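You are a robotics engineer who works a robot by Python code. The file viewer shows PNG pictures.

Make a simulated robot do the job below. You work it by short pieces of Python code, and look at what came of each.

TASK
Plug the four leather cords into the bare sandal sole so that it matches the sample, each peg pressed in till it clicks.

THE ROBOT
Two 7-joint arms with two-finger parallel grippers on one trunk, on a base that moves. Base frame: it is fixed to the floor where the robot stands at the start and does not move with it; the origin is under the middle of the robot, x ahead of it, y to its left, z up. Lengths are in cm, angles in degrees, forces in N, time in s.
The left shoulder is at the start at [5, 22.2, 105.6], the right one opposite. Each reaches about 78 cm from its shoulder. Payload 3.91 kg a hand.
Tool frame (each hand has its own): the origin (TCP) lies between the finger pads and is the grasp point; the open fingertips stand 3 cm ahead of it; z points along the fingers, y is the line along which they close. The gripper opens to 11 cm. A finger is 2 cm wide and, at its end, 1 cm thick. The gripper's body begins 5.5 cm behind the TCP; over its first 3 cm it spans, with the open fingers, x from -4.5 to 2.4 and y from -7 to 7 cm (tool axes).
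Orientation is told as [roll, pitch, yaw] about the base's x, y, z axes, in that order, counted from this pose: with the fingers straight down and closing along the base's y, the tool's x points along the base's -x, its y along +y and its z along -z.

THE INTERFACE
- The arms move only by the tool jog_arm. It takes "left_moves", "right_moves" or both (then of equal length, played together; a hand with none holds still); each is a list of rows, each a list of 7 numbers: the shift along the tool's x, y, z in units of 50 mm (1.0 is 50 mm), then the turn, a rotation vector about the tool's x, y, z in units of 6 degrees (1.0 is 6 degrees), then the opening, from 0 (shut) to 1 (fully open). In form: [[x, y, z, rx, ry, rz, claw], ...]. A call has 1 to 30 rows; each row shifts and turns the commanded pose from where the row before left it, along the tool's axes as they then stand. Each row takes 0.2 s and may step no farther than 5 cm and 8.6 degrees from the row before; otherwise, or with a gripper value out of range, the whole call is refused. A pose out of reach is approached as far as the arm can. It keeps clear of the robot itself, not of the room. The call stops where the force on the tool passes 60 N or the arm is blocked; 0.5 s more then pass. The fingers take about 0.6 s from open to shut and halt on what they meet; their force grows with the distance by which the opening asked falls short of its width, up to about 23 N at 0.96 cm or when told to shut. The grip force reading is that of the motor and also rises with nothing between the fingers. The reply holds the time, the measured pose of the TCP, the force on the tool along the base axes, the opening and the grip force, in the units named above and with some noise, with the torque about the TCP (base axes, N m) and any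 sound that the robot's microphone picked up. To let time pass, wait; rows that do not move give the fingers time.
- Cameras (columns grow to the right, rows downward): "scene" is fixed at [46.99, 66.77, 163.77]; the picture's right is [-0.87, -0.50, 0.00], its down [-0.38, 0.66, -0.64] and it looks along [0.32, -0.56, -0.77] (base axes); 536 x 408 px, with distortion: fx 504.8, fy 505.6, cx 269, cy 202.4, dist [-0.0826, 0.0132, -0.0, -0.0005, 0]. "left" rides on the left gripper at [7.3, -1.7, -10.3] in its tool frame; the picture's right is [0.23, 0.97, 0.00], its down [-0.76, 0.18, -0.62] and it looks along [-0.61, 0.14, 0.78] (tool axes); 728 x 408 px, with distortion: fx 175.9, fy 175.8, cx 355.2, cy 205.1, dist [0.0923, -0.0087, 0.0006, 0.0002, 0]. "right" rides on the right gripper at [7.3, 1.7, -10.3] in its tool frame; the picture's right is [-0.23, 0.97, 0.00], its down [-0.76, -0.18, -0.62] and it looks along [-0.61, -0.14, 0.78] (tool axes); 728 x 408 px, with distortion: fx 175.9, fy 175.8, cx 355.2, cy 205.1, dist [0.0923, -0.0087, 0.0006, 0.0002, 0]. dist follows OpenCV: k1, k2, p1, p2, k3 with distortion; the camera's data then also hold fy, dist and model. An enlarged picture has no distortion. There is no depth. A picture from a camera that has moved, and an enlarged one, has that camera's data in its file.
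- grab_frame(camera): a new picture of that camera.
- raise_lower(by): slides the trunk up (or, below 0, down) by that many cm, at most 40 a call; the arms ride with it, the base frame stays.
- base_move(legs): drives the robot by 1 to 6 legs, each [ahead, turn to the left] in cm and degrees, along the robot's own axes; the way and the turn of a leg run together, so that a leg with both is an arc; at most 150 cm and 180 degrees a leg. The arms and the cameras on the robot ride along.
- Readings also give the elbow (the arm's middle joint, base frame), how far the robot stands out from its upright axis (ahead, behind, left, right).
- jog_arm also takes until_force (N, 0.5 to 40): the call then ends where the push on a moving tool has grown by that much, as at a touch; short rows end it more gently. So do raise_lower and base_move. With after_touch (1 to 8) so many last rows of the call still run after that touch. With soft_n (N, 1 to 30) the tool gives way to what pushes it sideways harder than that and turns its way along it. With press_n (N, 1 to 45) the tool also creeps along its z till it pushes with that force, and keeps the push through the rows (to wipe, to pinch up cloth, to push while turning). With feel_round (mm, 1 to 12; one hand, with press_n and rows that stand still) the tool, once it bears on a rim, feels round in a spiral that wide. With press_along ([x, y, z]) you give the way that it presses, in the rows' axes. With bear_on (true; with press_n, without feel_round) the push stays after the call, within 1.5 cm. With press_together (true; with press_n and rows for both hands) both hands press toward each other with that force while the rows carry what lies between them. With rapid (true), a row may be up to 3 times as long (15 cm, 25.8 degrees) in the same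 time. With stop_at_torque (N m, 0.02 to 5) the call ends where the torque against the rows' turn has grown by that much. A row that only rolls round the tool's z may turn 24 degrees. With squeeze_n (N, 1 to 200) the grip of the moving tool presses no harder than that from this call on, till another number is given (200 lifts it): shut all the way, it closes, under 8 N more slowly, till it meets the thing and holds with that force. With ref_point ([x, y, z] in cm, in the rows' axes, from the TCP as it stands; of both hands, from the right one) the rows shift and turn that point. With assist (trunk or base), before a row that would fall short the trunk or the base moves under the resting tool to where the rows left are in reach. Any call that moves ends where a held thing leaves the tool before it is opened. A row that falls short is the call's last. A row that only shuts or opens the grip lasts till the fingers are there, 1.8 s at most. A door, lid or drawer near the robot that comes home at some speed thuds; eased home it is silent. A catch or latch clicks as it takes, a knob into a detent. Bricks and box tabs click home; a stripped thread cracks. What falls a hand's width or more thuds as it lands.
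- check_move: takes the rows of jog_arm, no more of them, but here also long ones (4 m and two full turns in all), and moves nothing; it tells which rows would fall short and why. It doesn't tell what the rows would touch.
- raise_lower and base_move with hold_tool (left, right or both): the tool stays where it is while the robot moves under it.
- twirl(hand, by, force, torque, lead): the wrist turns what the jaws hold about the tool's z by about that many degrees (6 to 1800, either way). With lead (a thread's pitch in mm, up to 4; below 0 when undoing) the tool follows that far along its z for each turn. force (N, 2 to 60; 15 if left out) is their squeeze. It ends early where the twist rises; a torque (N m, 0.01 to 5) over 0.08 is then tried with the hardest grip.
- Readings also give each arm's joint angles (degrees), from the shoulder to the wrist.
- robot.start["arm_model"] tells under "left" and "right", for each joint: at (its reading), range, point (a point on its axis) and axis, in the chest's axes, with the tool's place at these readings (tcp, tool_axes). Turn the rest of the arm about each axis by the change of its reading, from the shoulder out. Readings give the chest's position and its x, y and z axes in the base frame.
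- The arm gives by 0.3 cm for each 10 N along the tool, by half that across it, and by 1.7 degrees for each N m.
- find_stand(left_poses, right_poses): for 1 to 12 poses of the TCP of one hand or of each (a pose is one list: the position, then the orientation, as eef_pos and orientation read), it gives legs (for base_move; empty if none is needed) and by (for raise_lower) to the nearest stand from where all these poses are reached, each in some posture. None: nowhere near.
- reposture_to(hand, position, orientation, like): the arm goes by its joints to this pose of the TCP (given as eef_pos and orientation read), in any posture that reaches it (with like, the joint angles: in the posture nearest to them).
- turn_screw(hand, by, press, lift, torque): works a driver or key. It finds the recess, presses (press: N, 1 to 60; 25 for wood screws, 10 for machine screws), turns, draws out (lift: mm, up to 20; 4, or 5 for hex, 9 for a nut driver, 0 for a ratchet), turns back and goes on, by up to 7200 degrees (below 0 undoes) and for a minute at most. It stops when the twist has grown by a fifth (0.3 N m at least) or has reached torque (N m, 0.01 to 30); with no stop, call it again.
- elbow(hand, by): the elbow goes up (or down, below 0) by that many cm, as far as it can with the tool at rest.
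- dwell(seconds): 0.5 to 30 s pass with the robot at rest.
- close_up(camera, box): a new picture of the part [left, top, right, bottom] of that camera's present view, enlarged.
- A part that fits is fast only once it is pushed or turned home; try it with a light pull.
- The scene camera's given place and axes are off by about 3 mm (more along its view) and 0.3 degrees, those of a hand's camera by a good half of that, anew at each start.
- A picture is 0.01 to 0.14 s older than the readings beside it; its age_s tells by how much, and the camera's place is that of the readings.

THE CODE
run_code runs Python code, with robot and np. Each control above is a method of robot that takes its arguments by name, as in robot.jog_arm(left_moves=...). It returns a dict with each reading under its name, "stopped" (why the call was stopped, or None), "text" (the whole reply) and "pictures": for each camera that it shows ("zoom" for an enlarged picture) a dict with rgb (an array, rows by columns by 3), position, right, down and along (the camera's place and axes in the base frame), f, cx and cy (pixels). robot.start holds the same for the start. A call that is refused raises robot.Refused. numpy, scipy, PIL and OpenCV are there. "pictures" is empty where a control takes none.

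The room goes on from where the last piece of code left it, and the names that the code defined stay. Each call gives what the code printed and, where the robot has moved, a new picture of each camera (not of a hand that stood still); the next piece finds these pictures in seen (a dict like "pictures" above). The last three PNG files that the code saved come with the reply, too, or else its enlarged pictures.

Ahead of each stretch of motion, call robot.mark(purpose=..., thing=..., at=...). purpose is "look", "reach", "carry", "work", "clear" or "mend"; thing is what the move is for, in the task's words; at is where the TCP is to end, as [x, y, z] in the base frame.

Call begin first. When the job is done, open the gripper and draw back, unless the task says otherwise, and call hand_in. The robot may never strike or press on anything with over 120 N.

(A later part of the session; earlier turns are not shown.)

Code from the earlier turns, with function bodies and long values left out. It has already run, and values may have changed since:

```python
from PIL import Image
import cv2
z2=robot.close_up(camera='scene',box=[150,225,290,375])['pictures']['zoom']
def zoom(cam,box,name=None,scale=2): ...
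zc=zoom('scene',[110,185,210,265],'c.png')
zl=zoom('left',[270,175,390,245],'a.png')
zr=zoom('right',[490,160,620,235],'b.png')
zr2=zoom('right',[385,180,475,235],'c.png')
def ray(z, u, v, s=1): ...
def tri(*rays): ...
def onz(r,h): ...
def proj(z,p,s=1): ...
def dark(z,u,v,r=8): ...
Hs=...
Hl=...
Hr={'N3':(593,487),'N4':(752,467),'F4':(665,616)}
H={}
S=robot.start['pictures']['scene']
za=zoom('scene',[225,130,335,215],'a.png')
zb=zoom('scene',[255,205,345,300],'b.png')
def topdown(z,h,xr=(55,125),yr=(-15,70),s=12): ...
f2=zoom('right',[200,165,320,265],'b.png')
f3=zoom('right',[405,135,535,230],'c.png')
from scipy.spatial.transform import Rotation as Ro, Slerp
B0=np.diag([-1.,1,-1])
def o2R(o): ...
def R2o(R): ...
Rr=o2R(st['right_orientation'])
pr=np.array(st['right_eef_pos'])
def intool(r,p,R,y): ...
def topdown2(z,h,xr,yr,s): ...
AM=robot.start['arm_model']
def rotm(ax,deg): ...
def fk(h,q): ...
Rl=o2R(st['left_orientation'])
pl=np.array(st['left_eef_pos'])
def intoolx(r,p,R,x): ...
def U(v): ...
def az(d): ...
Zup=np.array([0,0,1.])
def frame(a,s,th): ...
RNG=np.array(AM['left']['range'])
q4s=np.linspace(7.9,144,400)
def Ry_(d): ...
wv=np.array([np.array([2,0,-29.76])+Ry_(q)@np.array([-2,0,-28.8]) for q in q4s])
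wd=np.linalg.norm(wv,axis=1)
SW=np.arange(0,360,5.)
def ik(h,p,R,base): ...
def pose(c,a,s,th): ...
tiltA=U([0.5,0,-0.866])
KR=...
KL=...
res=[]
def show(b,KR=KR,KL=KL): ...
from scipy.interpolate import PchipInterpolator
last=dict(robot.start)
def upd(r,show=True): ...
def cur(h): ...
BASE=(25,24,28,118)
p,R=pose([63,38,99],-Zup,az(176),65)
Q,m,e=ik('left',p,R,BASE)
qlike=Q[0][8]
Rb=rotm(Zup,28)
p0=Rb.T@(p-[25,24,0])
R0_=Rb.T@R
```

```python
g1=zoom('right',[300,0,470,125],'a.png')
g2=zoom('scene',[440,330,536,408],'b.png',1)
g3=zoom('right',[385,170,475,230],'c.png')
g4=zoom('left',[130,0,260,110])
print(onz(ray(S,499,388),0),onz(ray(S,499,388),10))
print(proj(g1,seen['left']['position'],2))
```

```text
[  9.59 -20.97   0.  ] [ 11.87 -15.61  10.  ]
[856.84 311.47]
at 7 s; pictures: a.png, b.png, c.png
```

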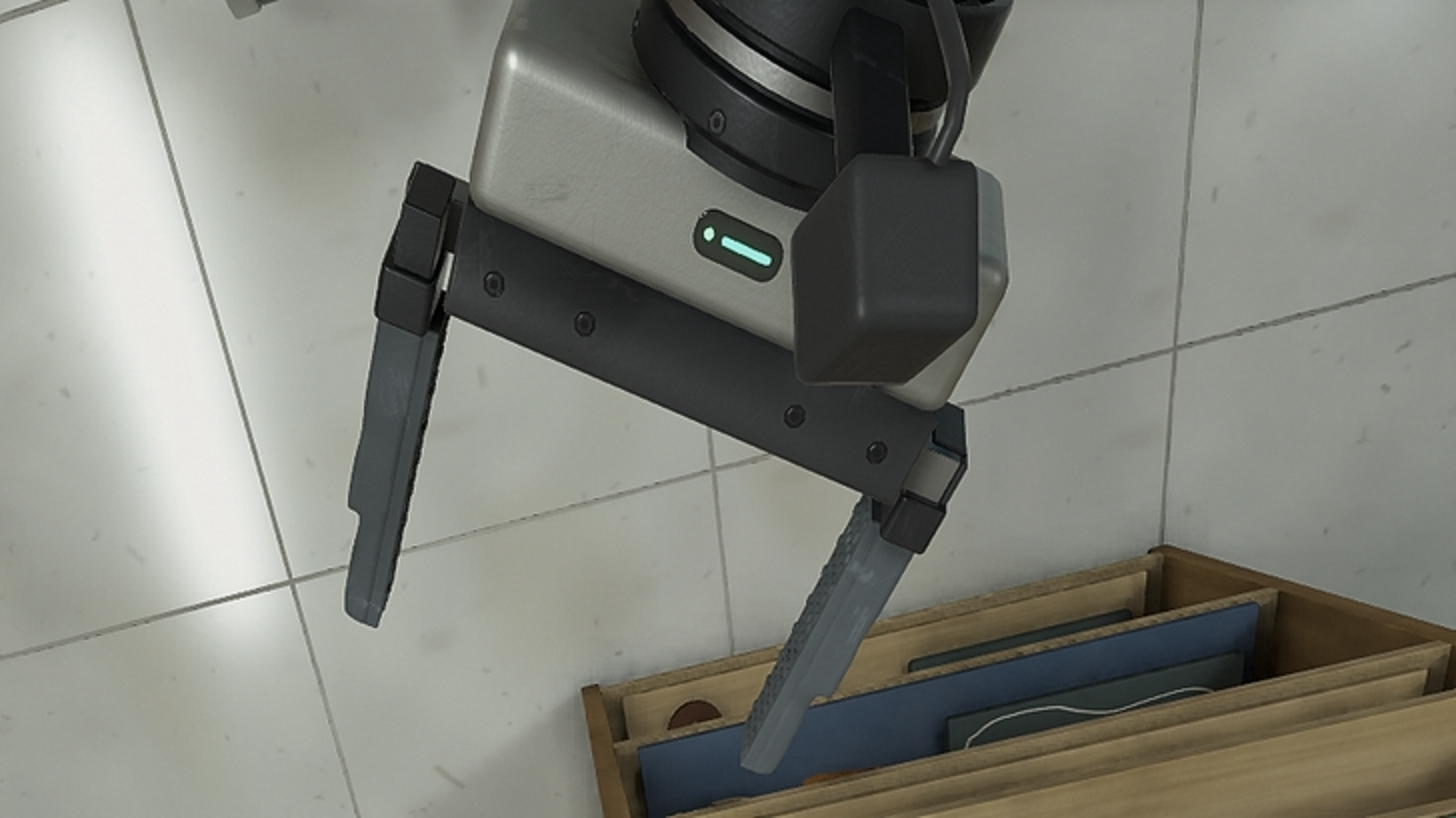

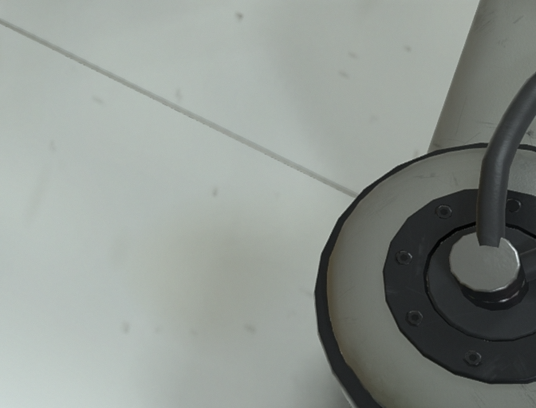

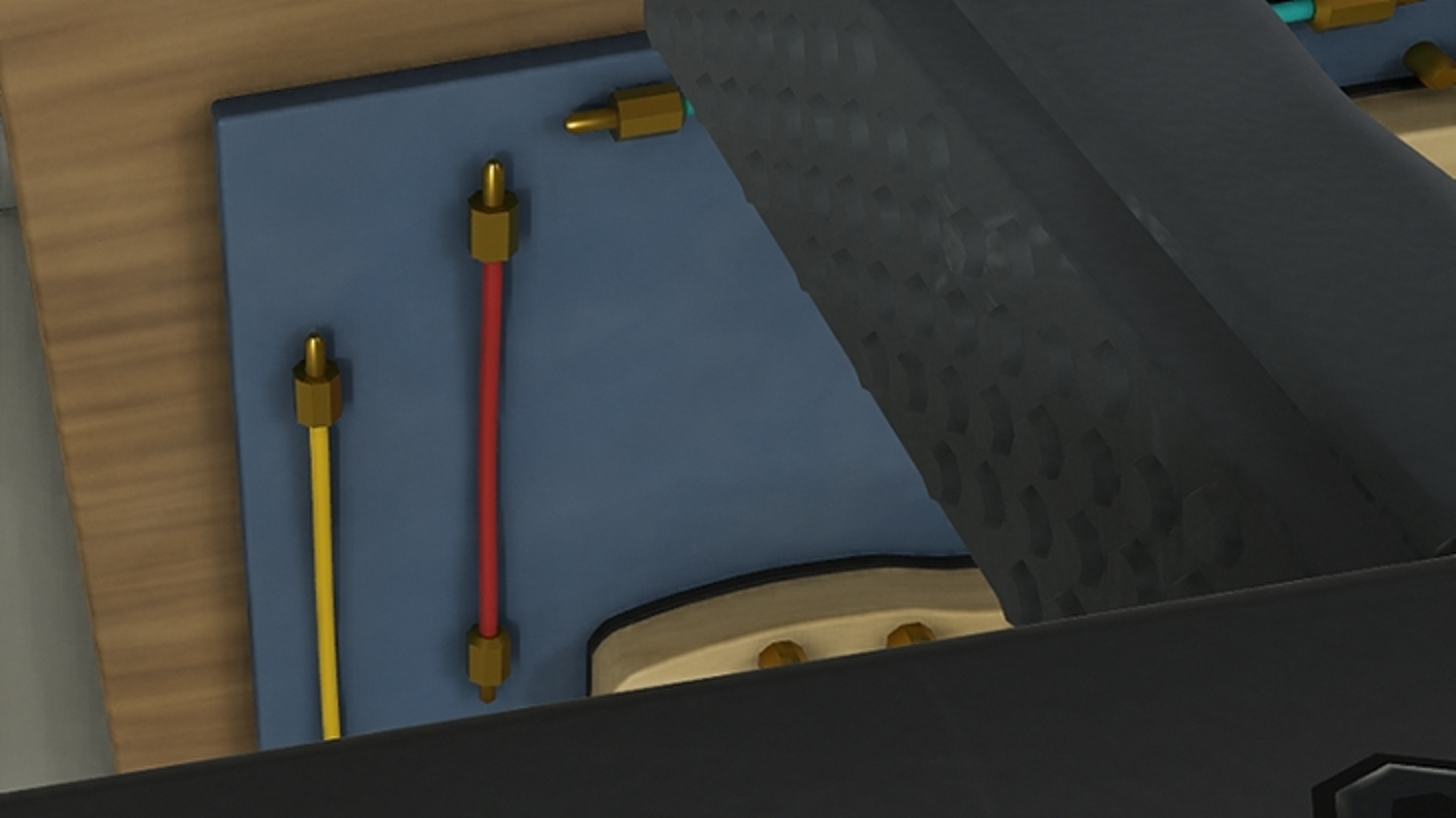

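```python
robot.mark(purpose='reach',thing='yellow leather cord',at=[63.3,36.5,131.0])
upd(robot.base_move(legs=[[0,59.7],[35.1,-31.7]]))
print(last['robot x, y, heading'],last['chest position'])
def mkrows(start,wps,n=None,vmax=3.0,wmax=7.0,tip=2.8,ease=True,nmin=3):
    # start=(p,R,open cm); wps list of (p,R,open cm); smooth path of the finger tip
    W=[start]+list(wps)
    T=np.array([w[0]+tip*w[1][:,2] for w in W]);Rs=Ro.from_matrix(np.array([w[1] for w in W]));O=np.array([w[2] for w in W],float)
    seg=np.maximum(np.maximum(np.linalg.norm(np.diff(T,axis=0),axis=1)/vmax,np.degrees((Rs[:-1].inv()*Rs[1:]).magnitude())/wmax),0.05)
    s=np.r_[0,np.cumsum(seg)];fp=PchipInterpolator(s,T);fr=Slerp(s,Rs)
    fixed=n is not None
    if n is None: n=max(nmin,int(np.ceil(s[-1]))+(2 if ease else 0))
    while True:
        v=np.ones(n)
        if ease and n>=5: v[0]=.5;v[-1]=.35;v[-2]=.7
        ss=np.clip(np.cumsum(v)/v.sum()*s[-1],0,s[-1]);rows=[];p,R=start[0],start[1];ok=True
        for x in ss:
            R2=fr(x).as_matrix();p2=fp(x)-tip*R2[:,2]
            d=R.T@(p2-p);w=np.degrees(Ro.from_matrix(R.T@R2).as_rotvec())
            if np.linalg.norm(d)>4.9 or np.linalg.norm(w)>8.5: ok=False
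            rows.append([*(d/5),*(w/6),float(np.clip(np.interp(x,s,O)/11,0,1))]);p,R=p2,R2
        if ok: return [[float(a) for a in r] for r in rows]
        if fixed: raise ValueError('too few rows')
        n+=1
OP={'left':11.,'right':11.}
def plan(left=None,right=None,**kw):
    W={h:w for h,w in (('left',left),('right',right)) if w}
    rows={h:mkrows((*cur(h),OP[h]),w,**kw) for h,w in W.items()}
    n=max(len(r) for r in rows.values());kw['n']=n
    return {h+'_moves':mkrows((*cur(h),OP[h]),w,**kw) for h,w in W.items()}
def chk(pl):
    n=len(next(iter(pl.values())))
    if n>30:
        q={}
        for k,rows in pl.items():
            o=[]
            for i in range(0,n,2):
                p=np.zeros(3);R=np.eye(3)
                for r in rows[i:i+2]:
                    p=p+R@np.array(r[:3]);R=R@Ro.from_rotvec(np.radians(np.array(r[3:6])*6)).as_matrix()
                o.append([*map(float,p),*map(float,np.degrees(Ro.from_matrix(R).as_rotvec())/6),r[6]])
            q[k]=o
        pl=q
    print(n,'rows:',robot.check_move(**pl)['text'])
def run(pl,show=True,**kw):
    n=len(next(iter(pl.values())));k=int(np.ceil(n/30));m=int(np.ceil(n/k))
    for i in range(0,n,m):
        r=robot.jog_arm(**{a:b[i:i+m] for a,b in pl.items()},**kw)
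        for a,b in pl.items(): OP[a[:-6]]=b[i:i+m][-1][6]*11
        upd(r,show or bool(r['stopped']))
        if r['stopped']: break
    return r
pY=np.array([92.9,0.8,87.75])
p,R=pose(pY+[-1.5,0,4.5],az(-2.4),Zup,60)
pm,Rm=pose([82,12,112],az(8),Zup,72)
pl_=plan(right=[(pm,Rm,7),(p,R,4)],vmax=3.5);chk(pl_)
```

```text
stopped: None t 12.8
  left [60.24, 39.3, 100.05] [-0.2, 65.0, 176.9] F [0.5, 0.4, -1.1] w 11.01 g 0.0 q [  55   25  -84  133   -1  -79 -111] el [ 34  67 102]
  right [62.99, 37.76, 131.09] [0.0, 0.0, 28.9] F [-0.5, -0.4, -0.3] w 11.02 g 0.0 q [ 130   18  -86   72  -56  115 -116] el [ 63  12 137]
[25.01, 24.51, 28.9] [24.95, 24.53, 117.99]
20 rows: every row is in reach
at 13 s; pictures: scene, right, left
```

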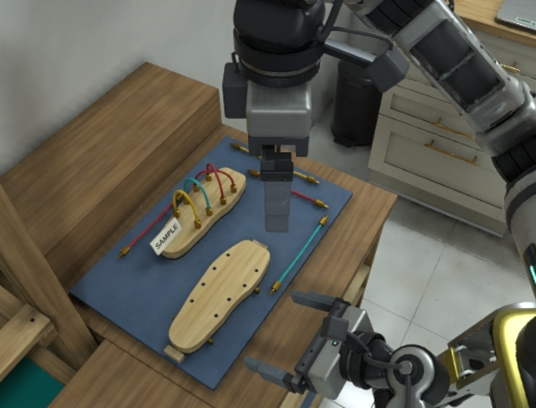

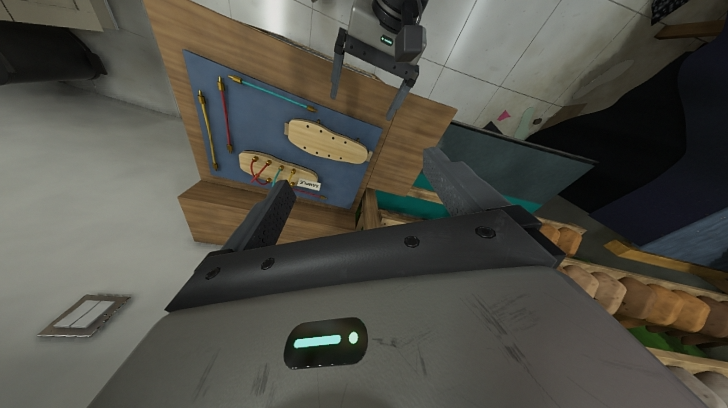

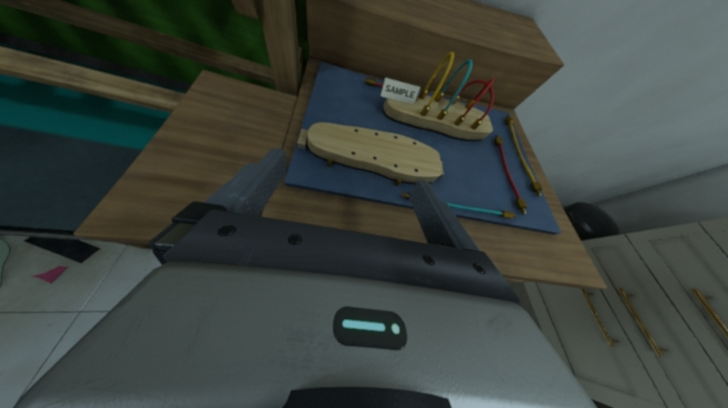

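```python
BASE=(25,24.5,28.9,118)
h1=zoom('left',[335,115,435,180],'a.png')
h2=zoom('right',[190,75,380,215],'b.png')
h3=zoom('left',[355,45,535,150],'c.png')
h4=zoom('right',[280,112,375,168])
for k in H:
    a=ray(h1,*dark(h1,*proj(h1,H[k]),r=14)) if False else None
    print(k,proj(h1,H[k],2),proj(h4,H[k]))
```

```text
N1 [1159.37  710.36] [223.28  96.04]
N2 [900.99 650.4 ] [318.35 129.6 ]
N3 [635.5  549.72] [406.44 178.34]
N4 [362.24 486.67] [495.24 209.22]
F1 [1131.86  369.25] [197.69 248.96]
F2 [894.19 293.24] [285.43 285.37]
F3 [650.85 249.61] [373.44 305.85]
F4 [395.94 207.17] [460.7 324.3]
at 13 s; pictures: a.png, b.png, c.png
```

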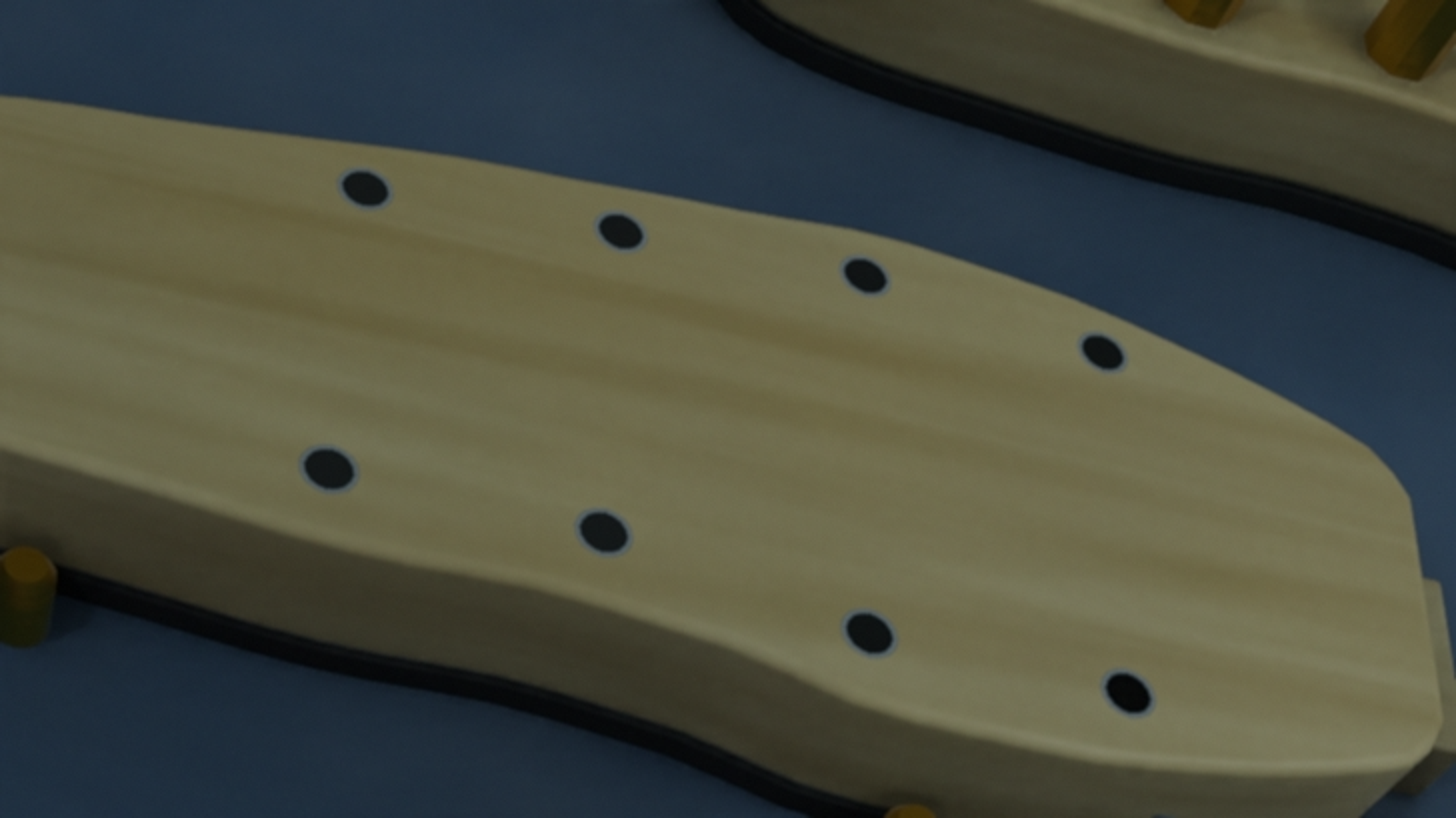

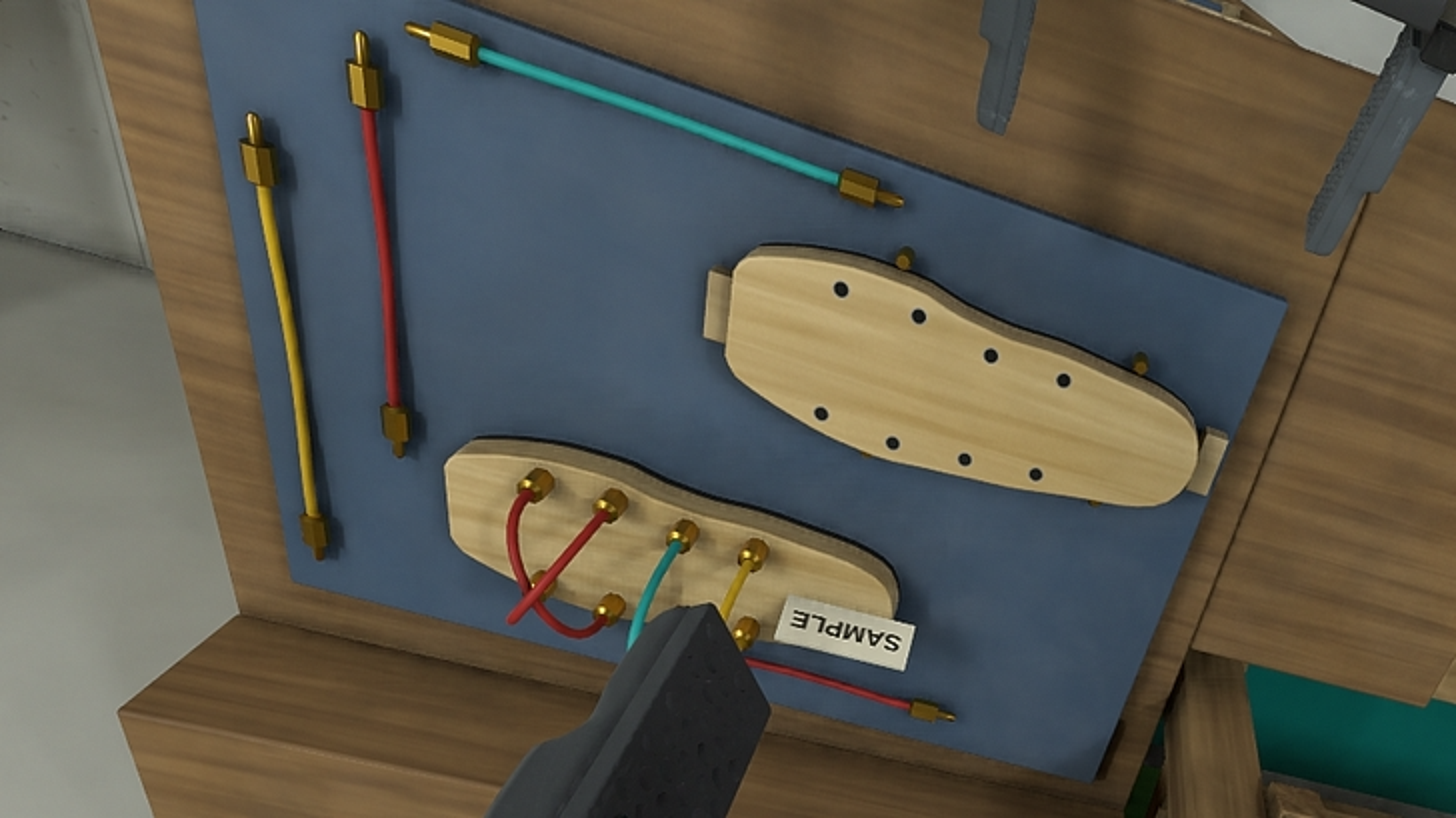

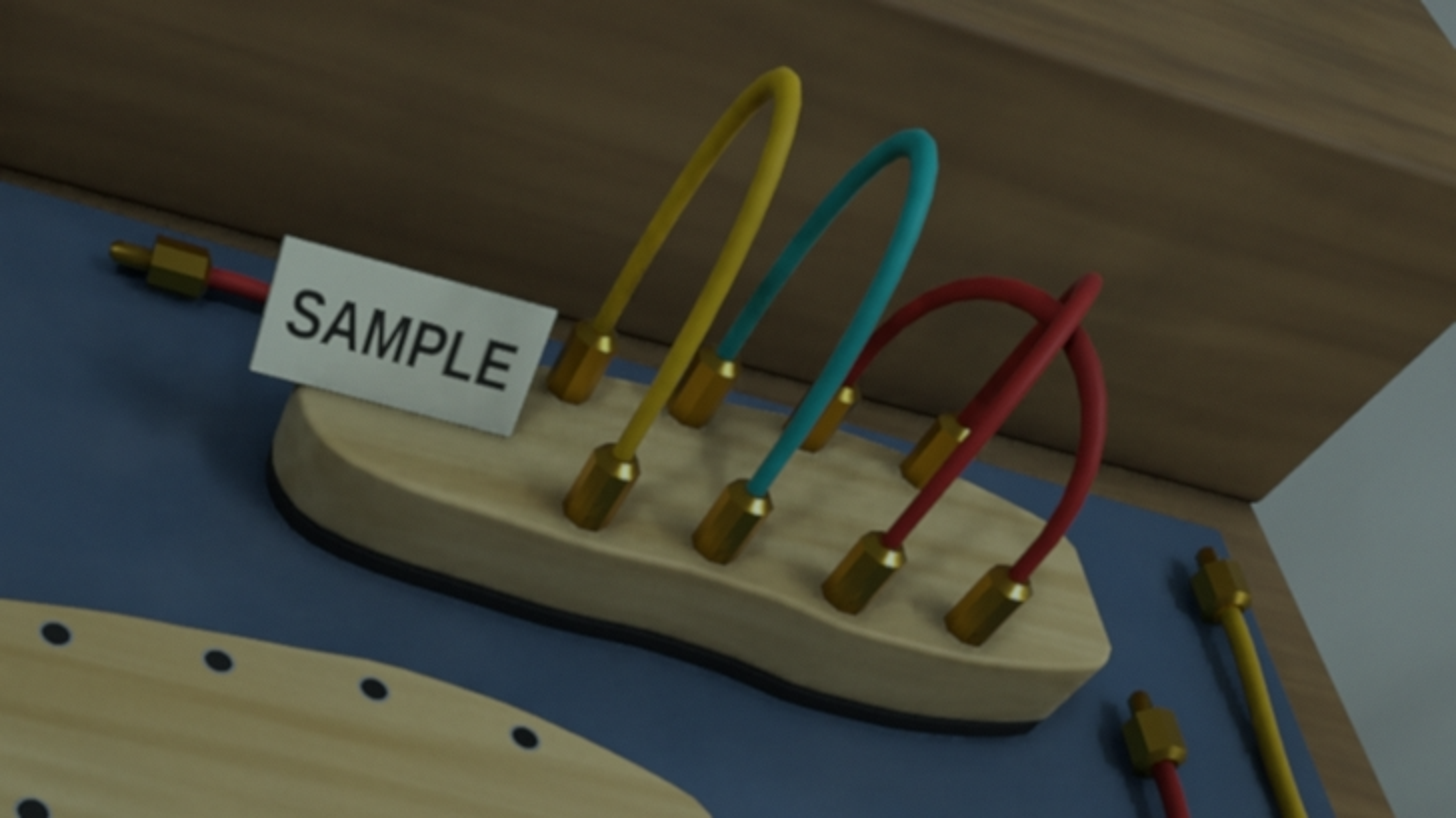

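```python
from scipy.optimize import least_squares
OBS=[]  # (cam, posekey, z, name, u, v, sigma_rad)
def add(cam,z,name,u,v,s=1,sig=1.0):
    OBS.append((cam,(cam,)+tuple(np.round(z['position'],2)),{k:v_ for k,v_ in z.items() if k!='rgb'},name,(u+.5)/s-.5,(v+.5)/s-.5,sig))
for k in Hs:
    add('scene',z2,k,*dark(z2,*Hs[k]),sig=.5);add('left',zl,k,*Hl[k],2,.6)
    if k in Hr: add('right',zr,k,*Hr[k],2,.7)
    add('left',h1,k,*dark(h1,*(proj(h1,H[k])+[-15.5,-9]),r=18),sig=.5)
hr2={'N1':(841,289),'N2':(918,316),'N3':(991,355),'N4':(1063,380),'F1':(821,413),'F2':(893,443),'F3':(965,459),'F4':(1036,474)}
for k,uv in hr2.items():
    add('right',h4,k,*dark(h4,*proj(h4,onz(ray(h2,*uv,2),89.8)),r=13),sig=.5)
for nm,obs in {'Tt0':[('scene',zb,769,88),('right',zr2,724,313),('right',h2,406,28),('right',g3,566,126)],
 'Tt1':[('scene',zb,279,769),('left',zl,595,248),('right',zr,368,321),('right',h2,903,202)],
 'R1t1':[('scene',za,1002,745),('right',zr2,630,355),('right',h2,359,31),('right',g3,493,161)],
 'Yt1':[('scene',za,914,513),('right',zr2,390,559),('right',h2,252,113),('right',g3,316,336)],
 'R1t0':[('scene',za,217,382),('right',h2,400,456),('left',h3,1138,693),('right',g3,487,702)],
 'Yt0':[('scene',za,50,125),('right',h2,319,559),('left',h3,1204,549)],
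 'R2t0':[('scene',zc,103,744),('right',h2,956,717),('left',h3,111,250)],
 'lab1':[('scene',zc,435,598),('right',h2,906,670),('left',h3,285,235)],
 'lab2':[('scene',zc,690,327),('right',h2,773,639),('left',h3,557,309)],
 'lab3':[('scene',zc,520,713),('right',h2,914,625),('left',h3,251,370)],
 'ris':[('scene',S,218.4*2,89*2),('right',h2,118,711)],
 'risb':[('scene',S,222*2,123.5*2),('right',h2,240,614),('left',h3,1254,503)]}.items():
    for c,z,u,v in obs: add(c,z,nm,u,v,2,1.5)
def camR(z): 
    M=np.column_stack([z['right'],z['down'],z['along']]);u,_,vt=np.linalg.svd(M);return u@vt
CAL={c:np.zeros(6) for c in ('scene','left','right')};PT={}
FOBS=[] # finger corners: cam, cam pos in tool, cam R in tool, z, tool point(x,y), u,v
def addf(h,z,p,R,xy,u,v,s=2): FOBS.append((h,R.T@(z['position']-p),R.T@camR(z),z,xy,(u+.5)/s-.5,(v+.5)/s-.5))
addf('right',f2,pr,Rr,(1,-5.5),917,119);addf('right',f2,pr,Rr,(-1,-5.5),998,266);addf('right',f3,pr,Rr,(1,5.5),367,123);addf('right',f3,pr,Rr,(-1,5.5),366,320)
def BA():
    names=sorted({o[3] for o in OBS});keys=sorted({o[1] for o in OBS if o[0]!='scene'});cams=list(CAL)
    for n in names:
        if n not in PT: PT[n]=tri(*[ray(o[2],o[4],o[5]) for o in OBS if o[3]==n])[0]
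    x0=np.r_[np.concatenate([CAL[c] for c in cams]),np.zeros(6*len(keys)),np.concatenate([PT[n] for n in names]),2.9,.98]
    pre=[(cams.index(o[0]),keys.index(o[1]) if o[0]!='scene' else -1,names.index(o[3]),camR(o[2]),np.array(o[2]['position']),camR(o[2]).T@ray(o[2],o[4],o[5])[1],o[2]['f']/o[6]) for o in OBS]
    def f(x):
        C=x[:18].reshape(3,6);K=x[18:18+6*len(keys)].reshape(-1,6);X=x[18+6*len(keys):-2].reshape(-1,3);r=[]
        for ci,ki,ni,Rc,o,d,w in pre:
            c=C[ci]+(K[ki] if ki>=0 else 0);q=Rc.T@(X[ni]-o)-c[:3];q=q-np.cross(np.radians(c[3:]),q)
            r+=list((q[:2]/q[2]-d[:2]/d[2])*w)
        for h,o,Rc,z,xy,u,v in FOBS:
            c=C[cams.index(h)];q=Rc.T@(np.array([xy[0]*x[-1],xy[1],x[-2]])-o)-c[:3];q=q-np.cross(np.radians(c[3:]),q)
            r+=list((q[:2]/q[2]*z['f']+[z['cx']-u,z['cy']-v])/4)
        return np.r_[r,C[0]/[.3,.3,.5,.3,.3,.3],C[1]/.17,C[2]/.17,(K/[.05,.05,.05,.08,.08,.08]).ravel(),(x[-2]-2.95)/.07,(x[-1]-.98)/.05]
    s=least_squares(f,x0,loss='soft_l1',f_scale=2);x=s.x
    for i,c in enumerate(cams): CAL[c]=x[6*i:6*i+6];print(c,CAL[c])
    for i,n in enumerate(names): PT[n]=x[18+6*len(keys)+3*i:][:3]
    print('cost',s.cost,len(s.fun),x[-2:])
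BA()
for n in PT: print(n,PT[n])
lf1=zoom('left',[225,135,305,200],'a.png',1);lf2=zoom('left',[390,165,470,225],'b.png',1)
```

```text
scene [ 0.    0.07 -0.54  0.23 -0.16  0.12]
left [ 0.25  0.01 -0.03 -0.05  0.   -0.04]
right [-0.   -0.11  0.06 -0.    0.11  0.11]
cost 7.824348298228967 208 [2.94 0.97]
F1 [78.7  26.85 89.71]
F2 [79.23 30.42 89.72]
F3 [79.11 34.02 89.73]
F4 [78.9  37.63 89.74]
N1 [72.62 27.14 89.72]
N2 [72.83 30.73 89.74]
N3 [73.69 34.28 89.74]
N4 [73.9  37.86 89.74]
R1t0 [87.9   5.58 87.63]
R1t1 [68.47  6.46 87.63]
R2t0 [96.69 36.45 87.71]
Tt0 [67.86  8.3  87.57]
Tt1 [68.74 29.1  87.73]
Yt0 [95.45  0.6  87.7 ]
Yt1 [72.93  1.54 87.61]
lab1 [90.76 33.13 92.27]
lab2 [90.56 26.11 92.28]
lab3 [89.46 33.12 89.74]
ris [102.08  -5.93  95.61]
risb [101.87  -5.66  86.  ]
at 13 s; pictures: a.png, b.png
```

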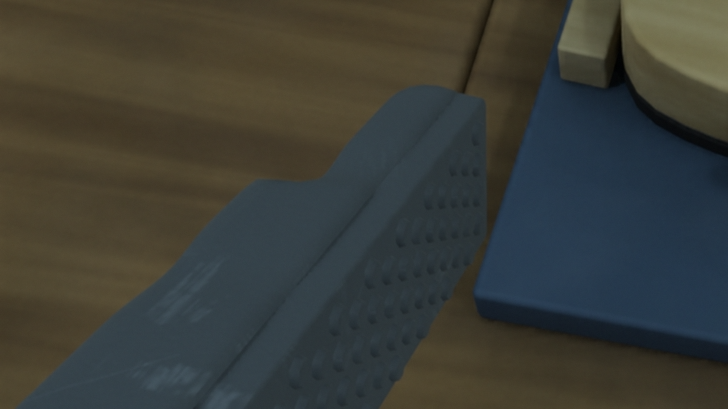

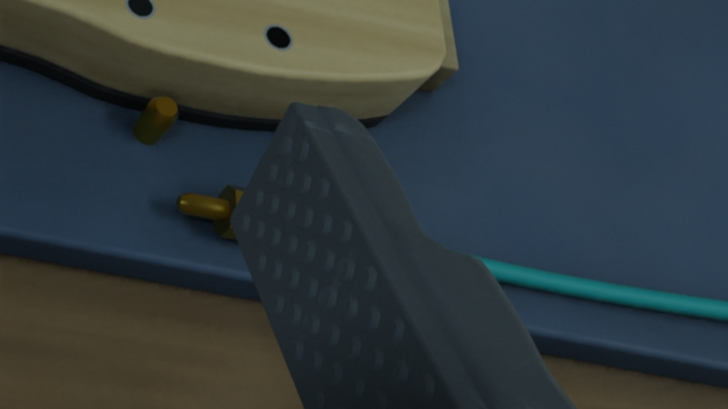

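```python
pl1,Rl1=cur('left')
addf('left',lf1,pl1,Rl1,(1,-5.5),484,99,1);addf('left',lf1,pl1,Rl1,(-1,-5.5),486,232,1);addf('left',lf2,pl1,Rl1,(1,5.5),293,103,1);addf('left',lf2,pl1,Rl1,(-1,5.5),230,220,1)
BA()
for k in H: H[k]=PT[k].copy()
def fix(cam,z):
    z=dict(z);Rc=camR(z);c=CAL[cam];z['position']=np.array(z['position'])+Rc@c[:3];Rc=Rc@Ro.from_rotvec(np.radians(c[3:])).as_matrix()
    z['right'],z['down'],z['along']=Rc.T;return z
for n in ('Yt0','Yt1','F4','N4'):print(n,PT[n])
aY=az(-2.4)
TH=60
def grasp_pose(hb,a,s,th,gap=0.2,low=0.55):
    # hb: centre of the head's pin-side face; finger corner nearest the pin stays gap behind it, the other corner is low under the axis
    R=frame(a,s,th);s=U(s-np.dot(s,a)*a)
    c1=hb-a*(gap+2*np.sin(np.radians(th)))-s*low
    return c1-R@[1,0,3.0],R
hbY=PT['Yt0']-aY*1.15;hbY[2]=87.68
pg,Rg=grasp_pose(hbY,aY,Zup,TH)
pl_=plan(right=[(pm,Rm,7),(pg-Rg[:,2]*3.5,Rg,3.4)],vmax=3.5);chk(pl_)
robot.mark(purpose='reach',thing='yellow leather cord',at=pg.tolist())
run(pl_)
v1=zoom('right',[280,120,420,220],'a.png')
v2=zoom('scene',[200,105,290,175],'b.png')
```

```text
scene [-0.04  0.08 -0.61  0.23 -0.19  0.11]
left [ 0.19 -0.04  0.09 -0.08  0.03 -0.09]
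right [ 0.01 -0.11  0.1  -0.03  0.07  0.09]
cost 9.873736376755943 216 [2.9  0.95]
Yt0 [95.62  0.55 87.58]
Yt1 [73.04  1.5  87.51]
F4 [79.03 37.65 89.61]
N4 [74.01 37.88 89.61]
20 rows: every row is in reach
stopped: None t 17.4
  > right joints allow a turn about the tool's z of: [290.0, -50.0]
  left [60.28, 39.31, 100.07] [-0.3, 65.0, 176.7] F [0.1, -0.6, -0.6] w 11.01 g 0.1 q [  55   25  -84  133   -1  -79 -111] el [ 34  67 102]
  right [90.45, 0.74, 93.13] [0.3, -30.1, -2.5] F [-0.2, -0.1, 0.7] w 3.3 g 0.1 q [ 107   83 -125   96 -116   52 -124] el [ 59 -16 119]
at 17 s; pictures: scene, right, a.png, b.png
```

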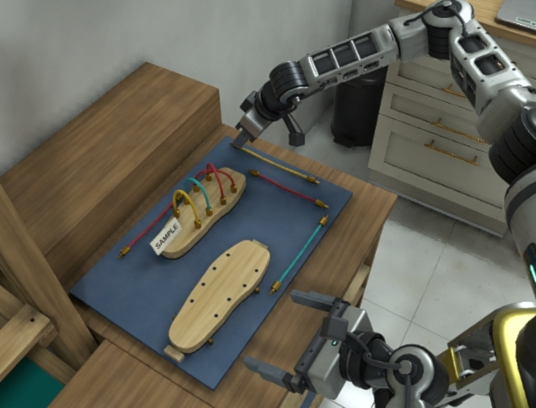

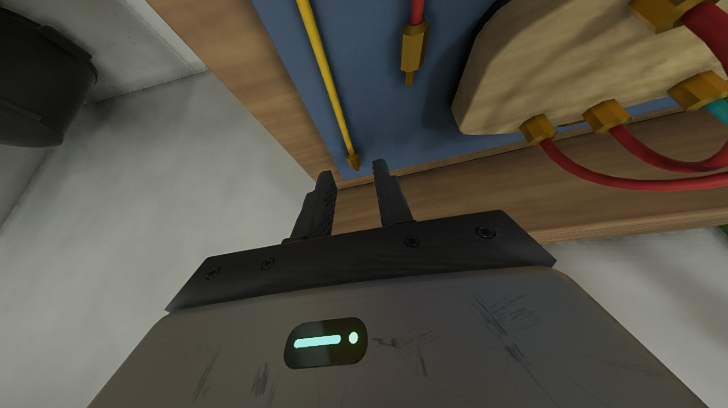

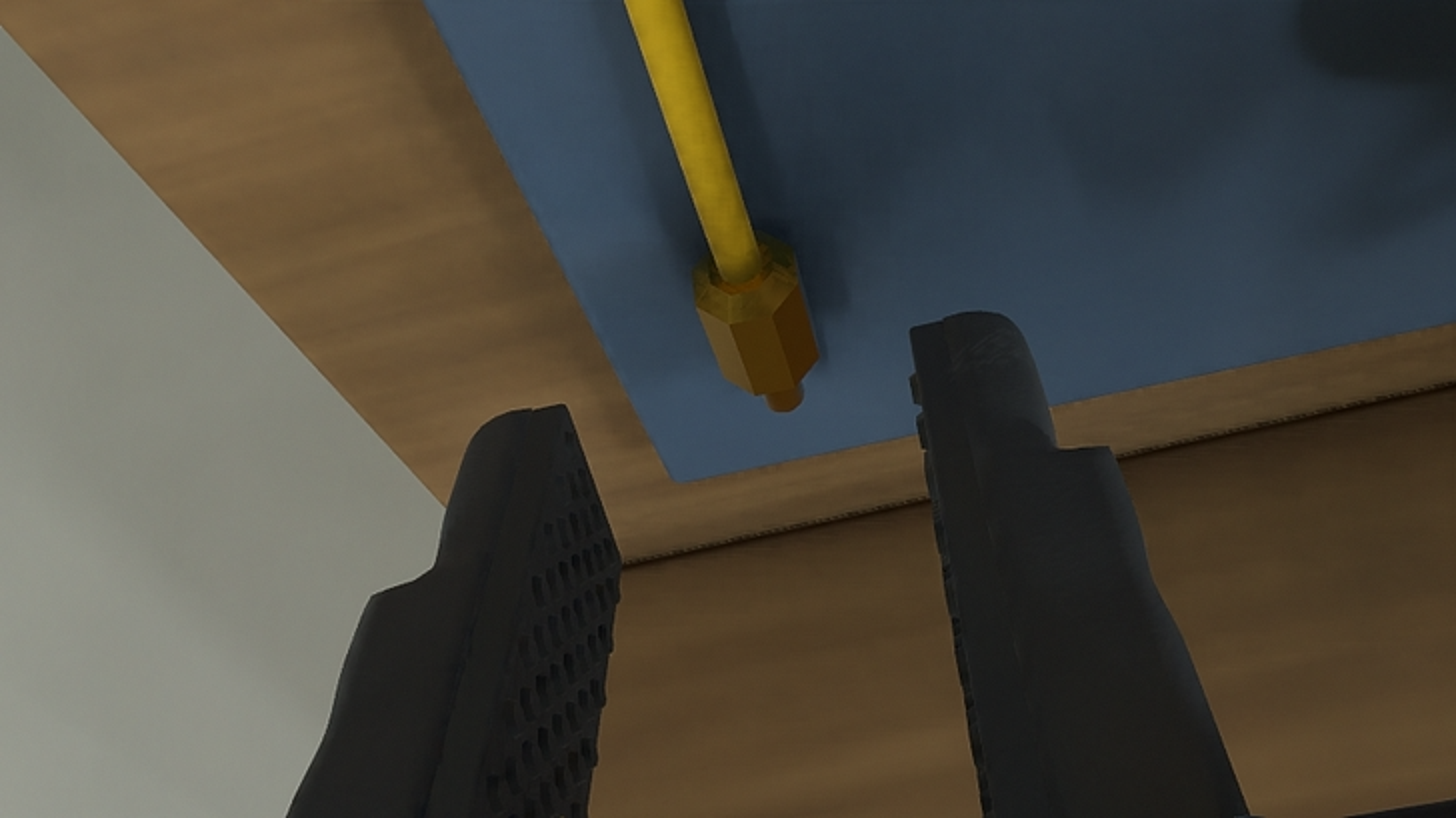

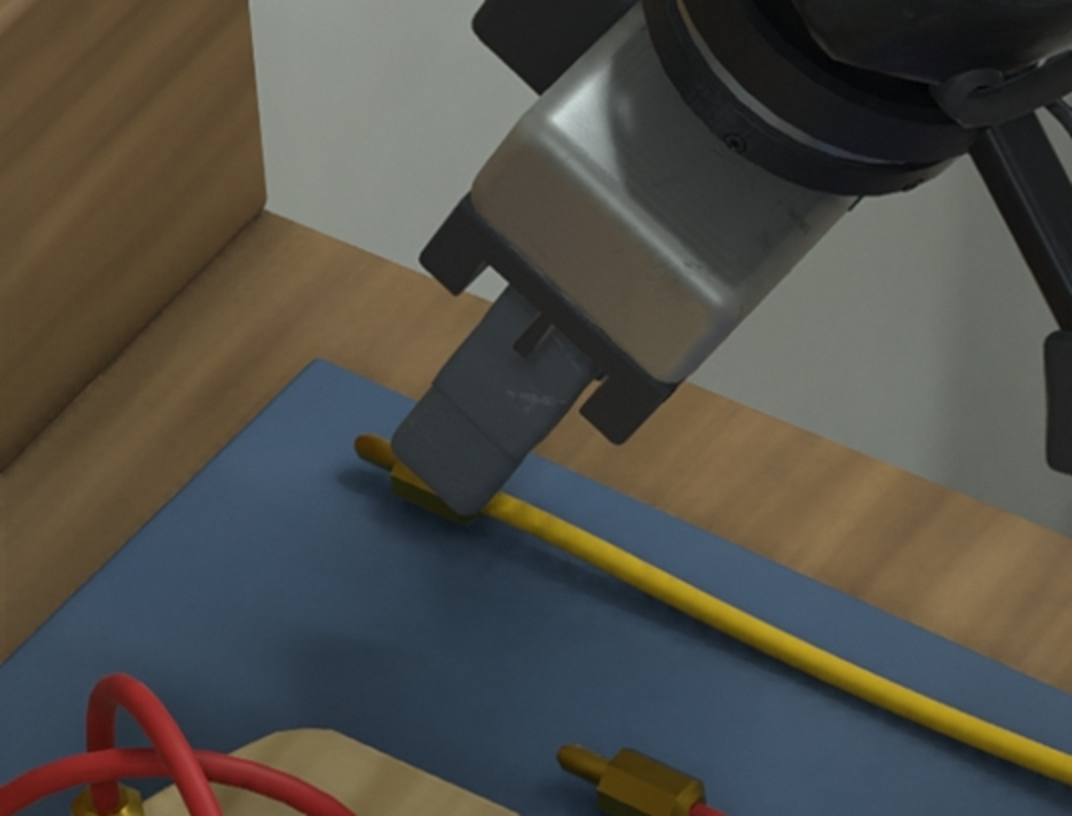

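```python
v3=zoom('right',[340,10,490,95],'a.png')
v4=zoom('scene',[235,160,275,190],'b.png')
v5=zoom('left',[480,110,540,150],'c.png')
```

```text
at 17 s; pictures: a.png, b.png, c.png
```

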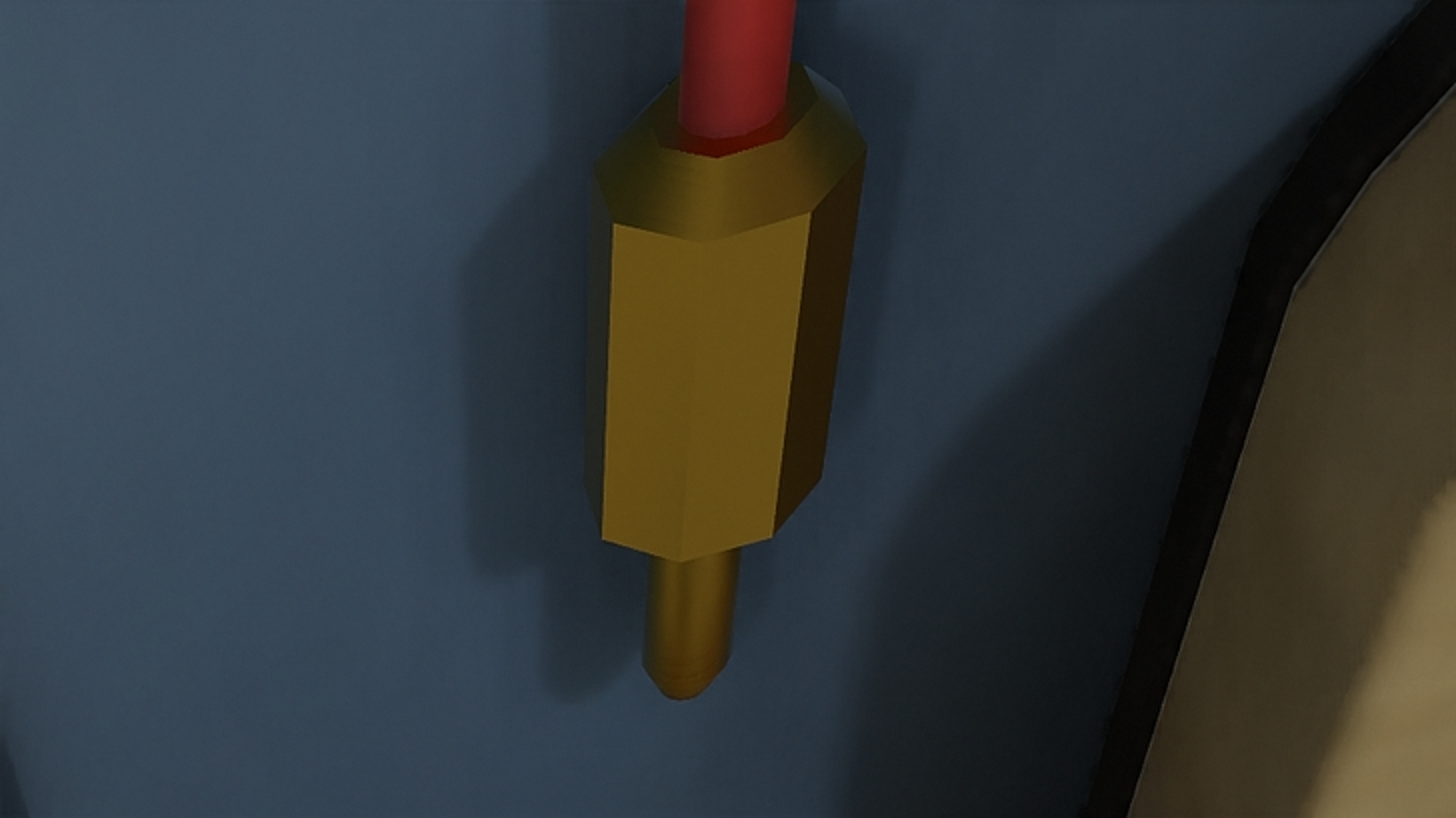

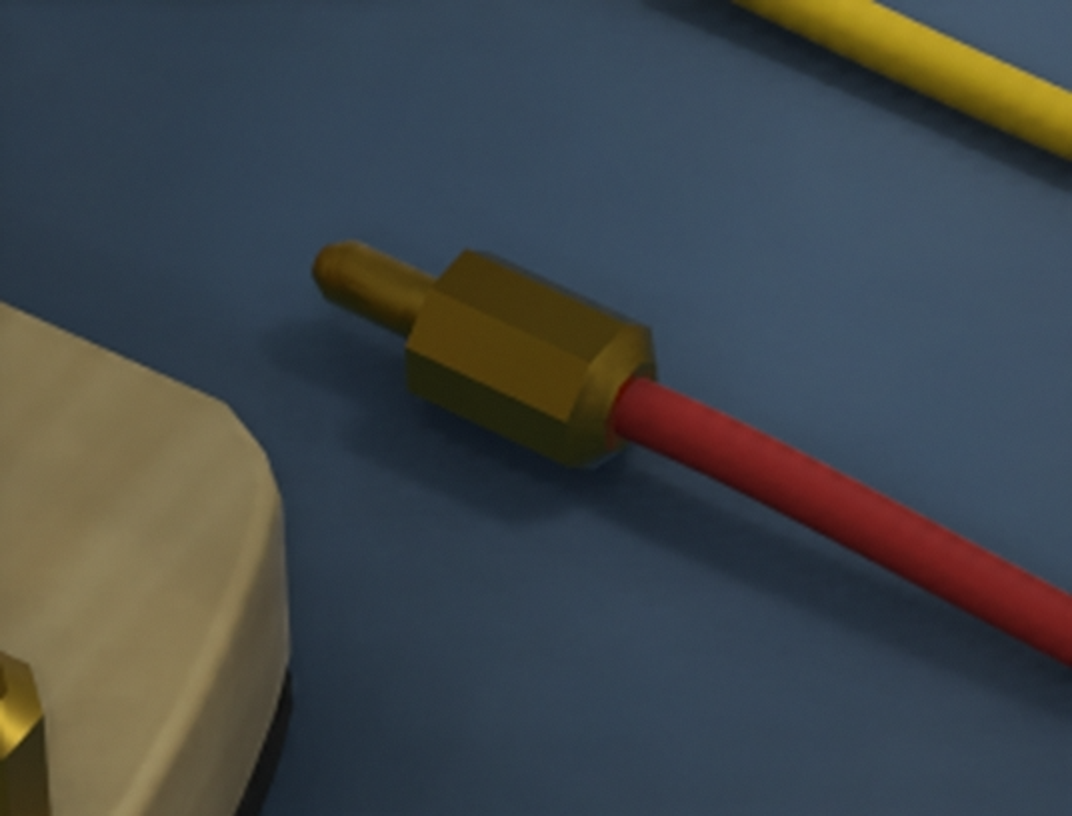

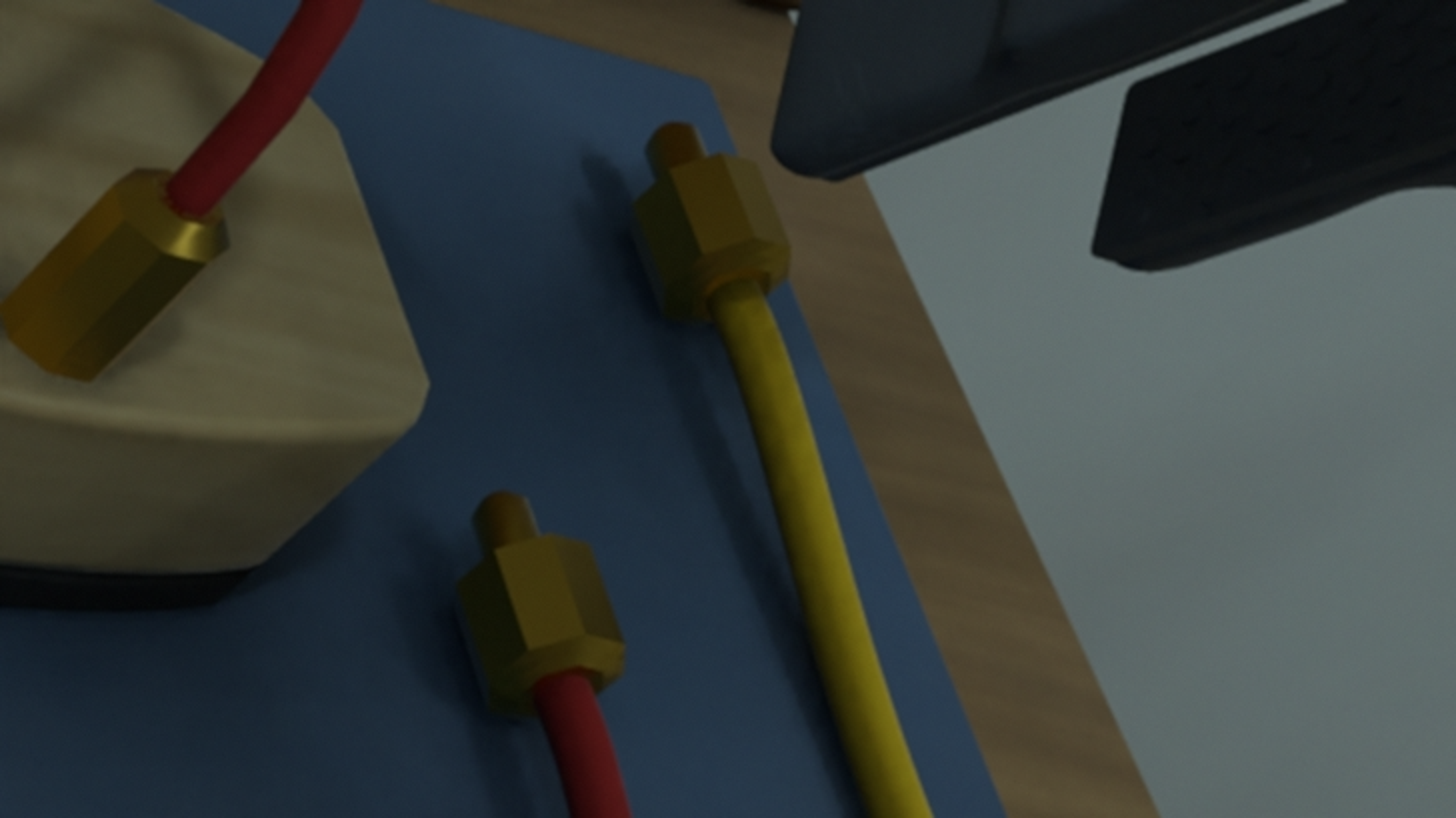

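```python
for nm,obs in {'r_pm':[('right',v3,681,562),('scene',v4,468,251),('left',v5,549,534)],
 'r_pp':[('right',v3,773,537),('scene',v4,434,289),('left',v5,496,548)],
 'r_cm':[('right',v3,705,241),('scene',v4,624,322),('left',v5,584,634)],
 'r_cp':[('right',v3,810,211),('scene',v4,590,361),('left',v5,529,651)],
 'r_pp2':[('right',v3,822,478),('scene',v4,409,347)],'r_cp2':[('right',v3,867,151),('scene',v4,567,420)],
 'y_pm':[('right',v1,754,394),('left',v5,720,155)],'y_pp':[('right',v1,794,389),('left',v5,671,169)],
 'y_cm':[('right',v1,729,324),('left',v5,754,238)],'y_cp':[('right',v1,773,318),('left',v5,703,255)],
 'matc':[('right',v1,677,483),('left',v5,708,81),('scene',v2,319,358)]}.items():
    for c,z,u,v in obs: add(c,z,nm,u,v,2,1.3)
BA()
for n in PT:
    if n[:2] in('r_','y_','ma','F4','N4','Yt','R1'):print(n,PT[n])
for c in 'ry':
    print(np.linalg.norm(PT[c+'_pm']-PT[c+'_pp']),np.linalg.norm(PT[c+'_cm']-PT[c+'_cp']),np.linalg.norm(PT[c+'_pm']-PT[c+'_cm']),np.linalg.norm(PT[c+'_pp']-PT[c+'_cp']))
PEG=dict(D=1.3,L1=1.6,L2=1.8,d2=.72,pin=1.2,pd=.48)
def pegpts(hb,a,s):
    a=U(a);s=U(s-np.dot(s,a)*a);t=np.cross(a,s);an=np.radians(22.5+45*np.arange(8));ring=(np.cos(an)[:,None]*s+np.sin(an)[:,None]*t)/np.cos(np.radians(22.5))/2
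    g=PEG
    return [hb+a*g['pin']+ring*.2,hb+a*(g['pin']-.25)+ring*g['pd']*.94,hb+ring*g['pd']*.94,hb+ring*g['D'],hb-a*g['L1']+ring*g['D'],hb-a*g['L2']+ring*g['d2']]
def overlay(cam,z,name,pegs=(),pts=(),s=2,fixed=True):
    zf=fix(cam,z) if fixed else z
    im=np.array(Image.fromarray(z['rgb']).resize((z['rgb'].shape[1]*s,z['rgb'].shape[0]*s),Image.BICUBIC))
    im=(255*(im/255.)**(0.6 if cam=='left' else .75)).astype('u1')
    f=lambda p:tuple(int(round(v*16)) for v in proj(zf,p,s))
    for pg_ in pegs:
        rs=pegpts(*pg_)
        for j,r in enumerate(rs):
            for i in range(8):
                cv2.line(im,f(r[i]),f(r[(i+1)%8]),(0,255,0),1,cv2.LINE_AA,4)
                if j in(0,1,3): cv2.line(im,f(r[i]),f(rs[j+1][i]),(0,255,0),1,cv2.LINE_AA,4)
    for p in pts: cv2.circle(im,f(p),48,(255,0,255),-1,cv2.LINE_AA,4)
    Image.fromarray(im).save(name)
hbR=(PT['r_pm']+PT['r_pp'])/2-Zup*.65;hbY=(PT['y_pm']+PT['y_pp'])/2-Zup*.65
print(hbR,hbY)
p,R=cur('right');w=last['right_gripper_width']/2
FT=[p+R@[x,y,2.95] for x in(-1,1) for y in(-w,w)]
overlay('right',v3,'a.png',[(hbR,aY,Zup)]);overlay('right',v1,'b.png',[(hbY,aY,Zup)],FT);overlay('left',v5,'c.png',[(hbY,aY,Zup),(hbR,aY,Zup)],FT)
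```

```text
scene [-0.05  0.21 -0.42  0.24 -0.18  0.2 ]
left [ 0.17 -0.04  0.06 -0.13  0.12  0.01]
right [ 0.02 -0.11  0.19  0.    0.14  0.11]
cost 93.52534987764925 282 [2.9  0.95]
F4 [78.99 37.71 89.62]
N4 [73.98 37.94 89.62]
R1t0 [87.96  5.64 87.51]
R1t1 [68.56  6.53 87.46]
Yt0 [95.5   0.67 87.58]
Yt1 [73.01  1.6  87.45]
matc [97.56 -1.68 87.11]
r_cm [85.27  5.37 87.91]
r_cp [85.33  5.88 87.81]
r_cp2 [85.33  6.22 87.55]
r_pm [86.78  5.3  87.92]
r_pp [86.83  5.8  87.84]
r_pp2 [86.82  6.15 87.55]
y_cm [93.02  0.24 87.97]
y_cp [93.09  0.73 87.78]
y_pm [94.53  0.16 87.96]
y_pp [94.56  0.65 87.78]
0.5128482420195132 0.5207980290666188 1.5137772783495642 1.502696786501282
0.5234547887143797 0.5275231782753689 1.5118993492490649 1.4718467108430924
[86.81  5.55 87.23] [94.54  0.4  87.22]
at 17 s; pictures: a.png, b.png, c.png
```

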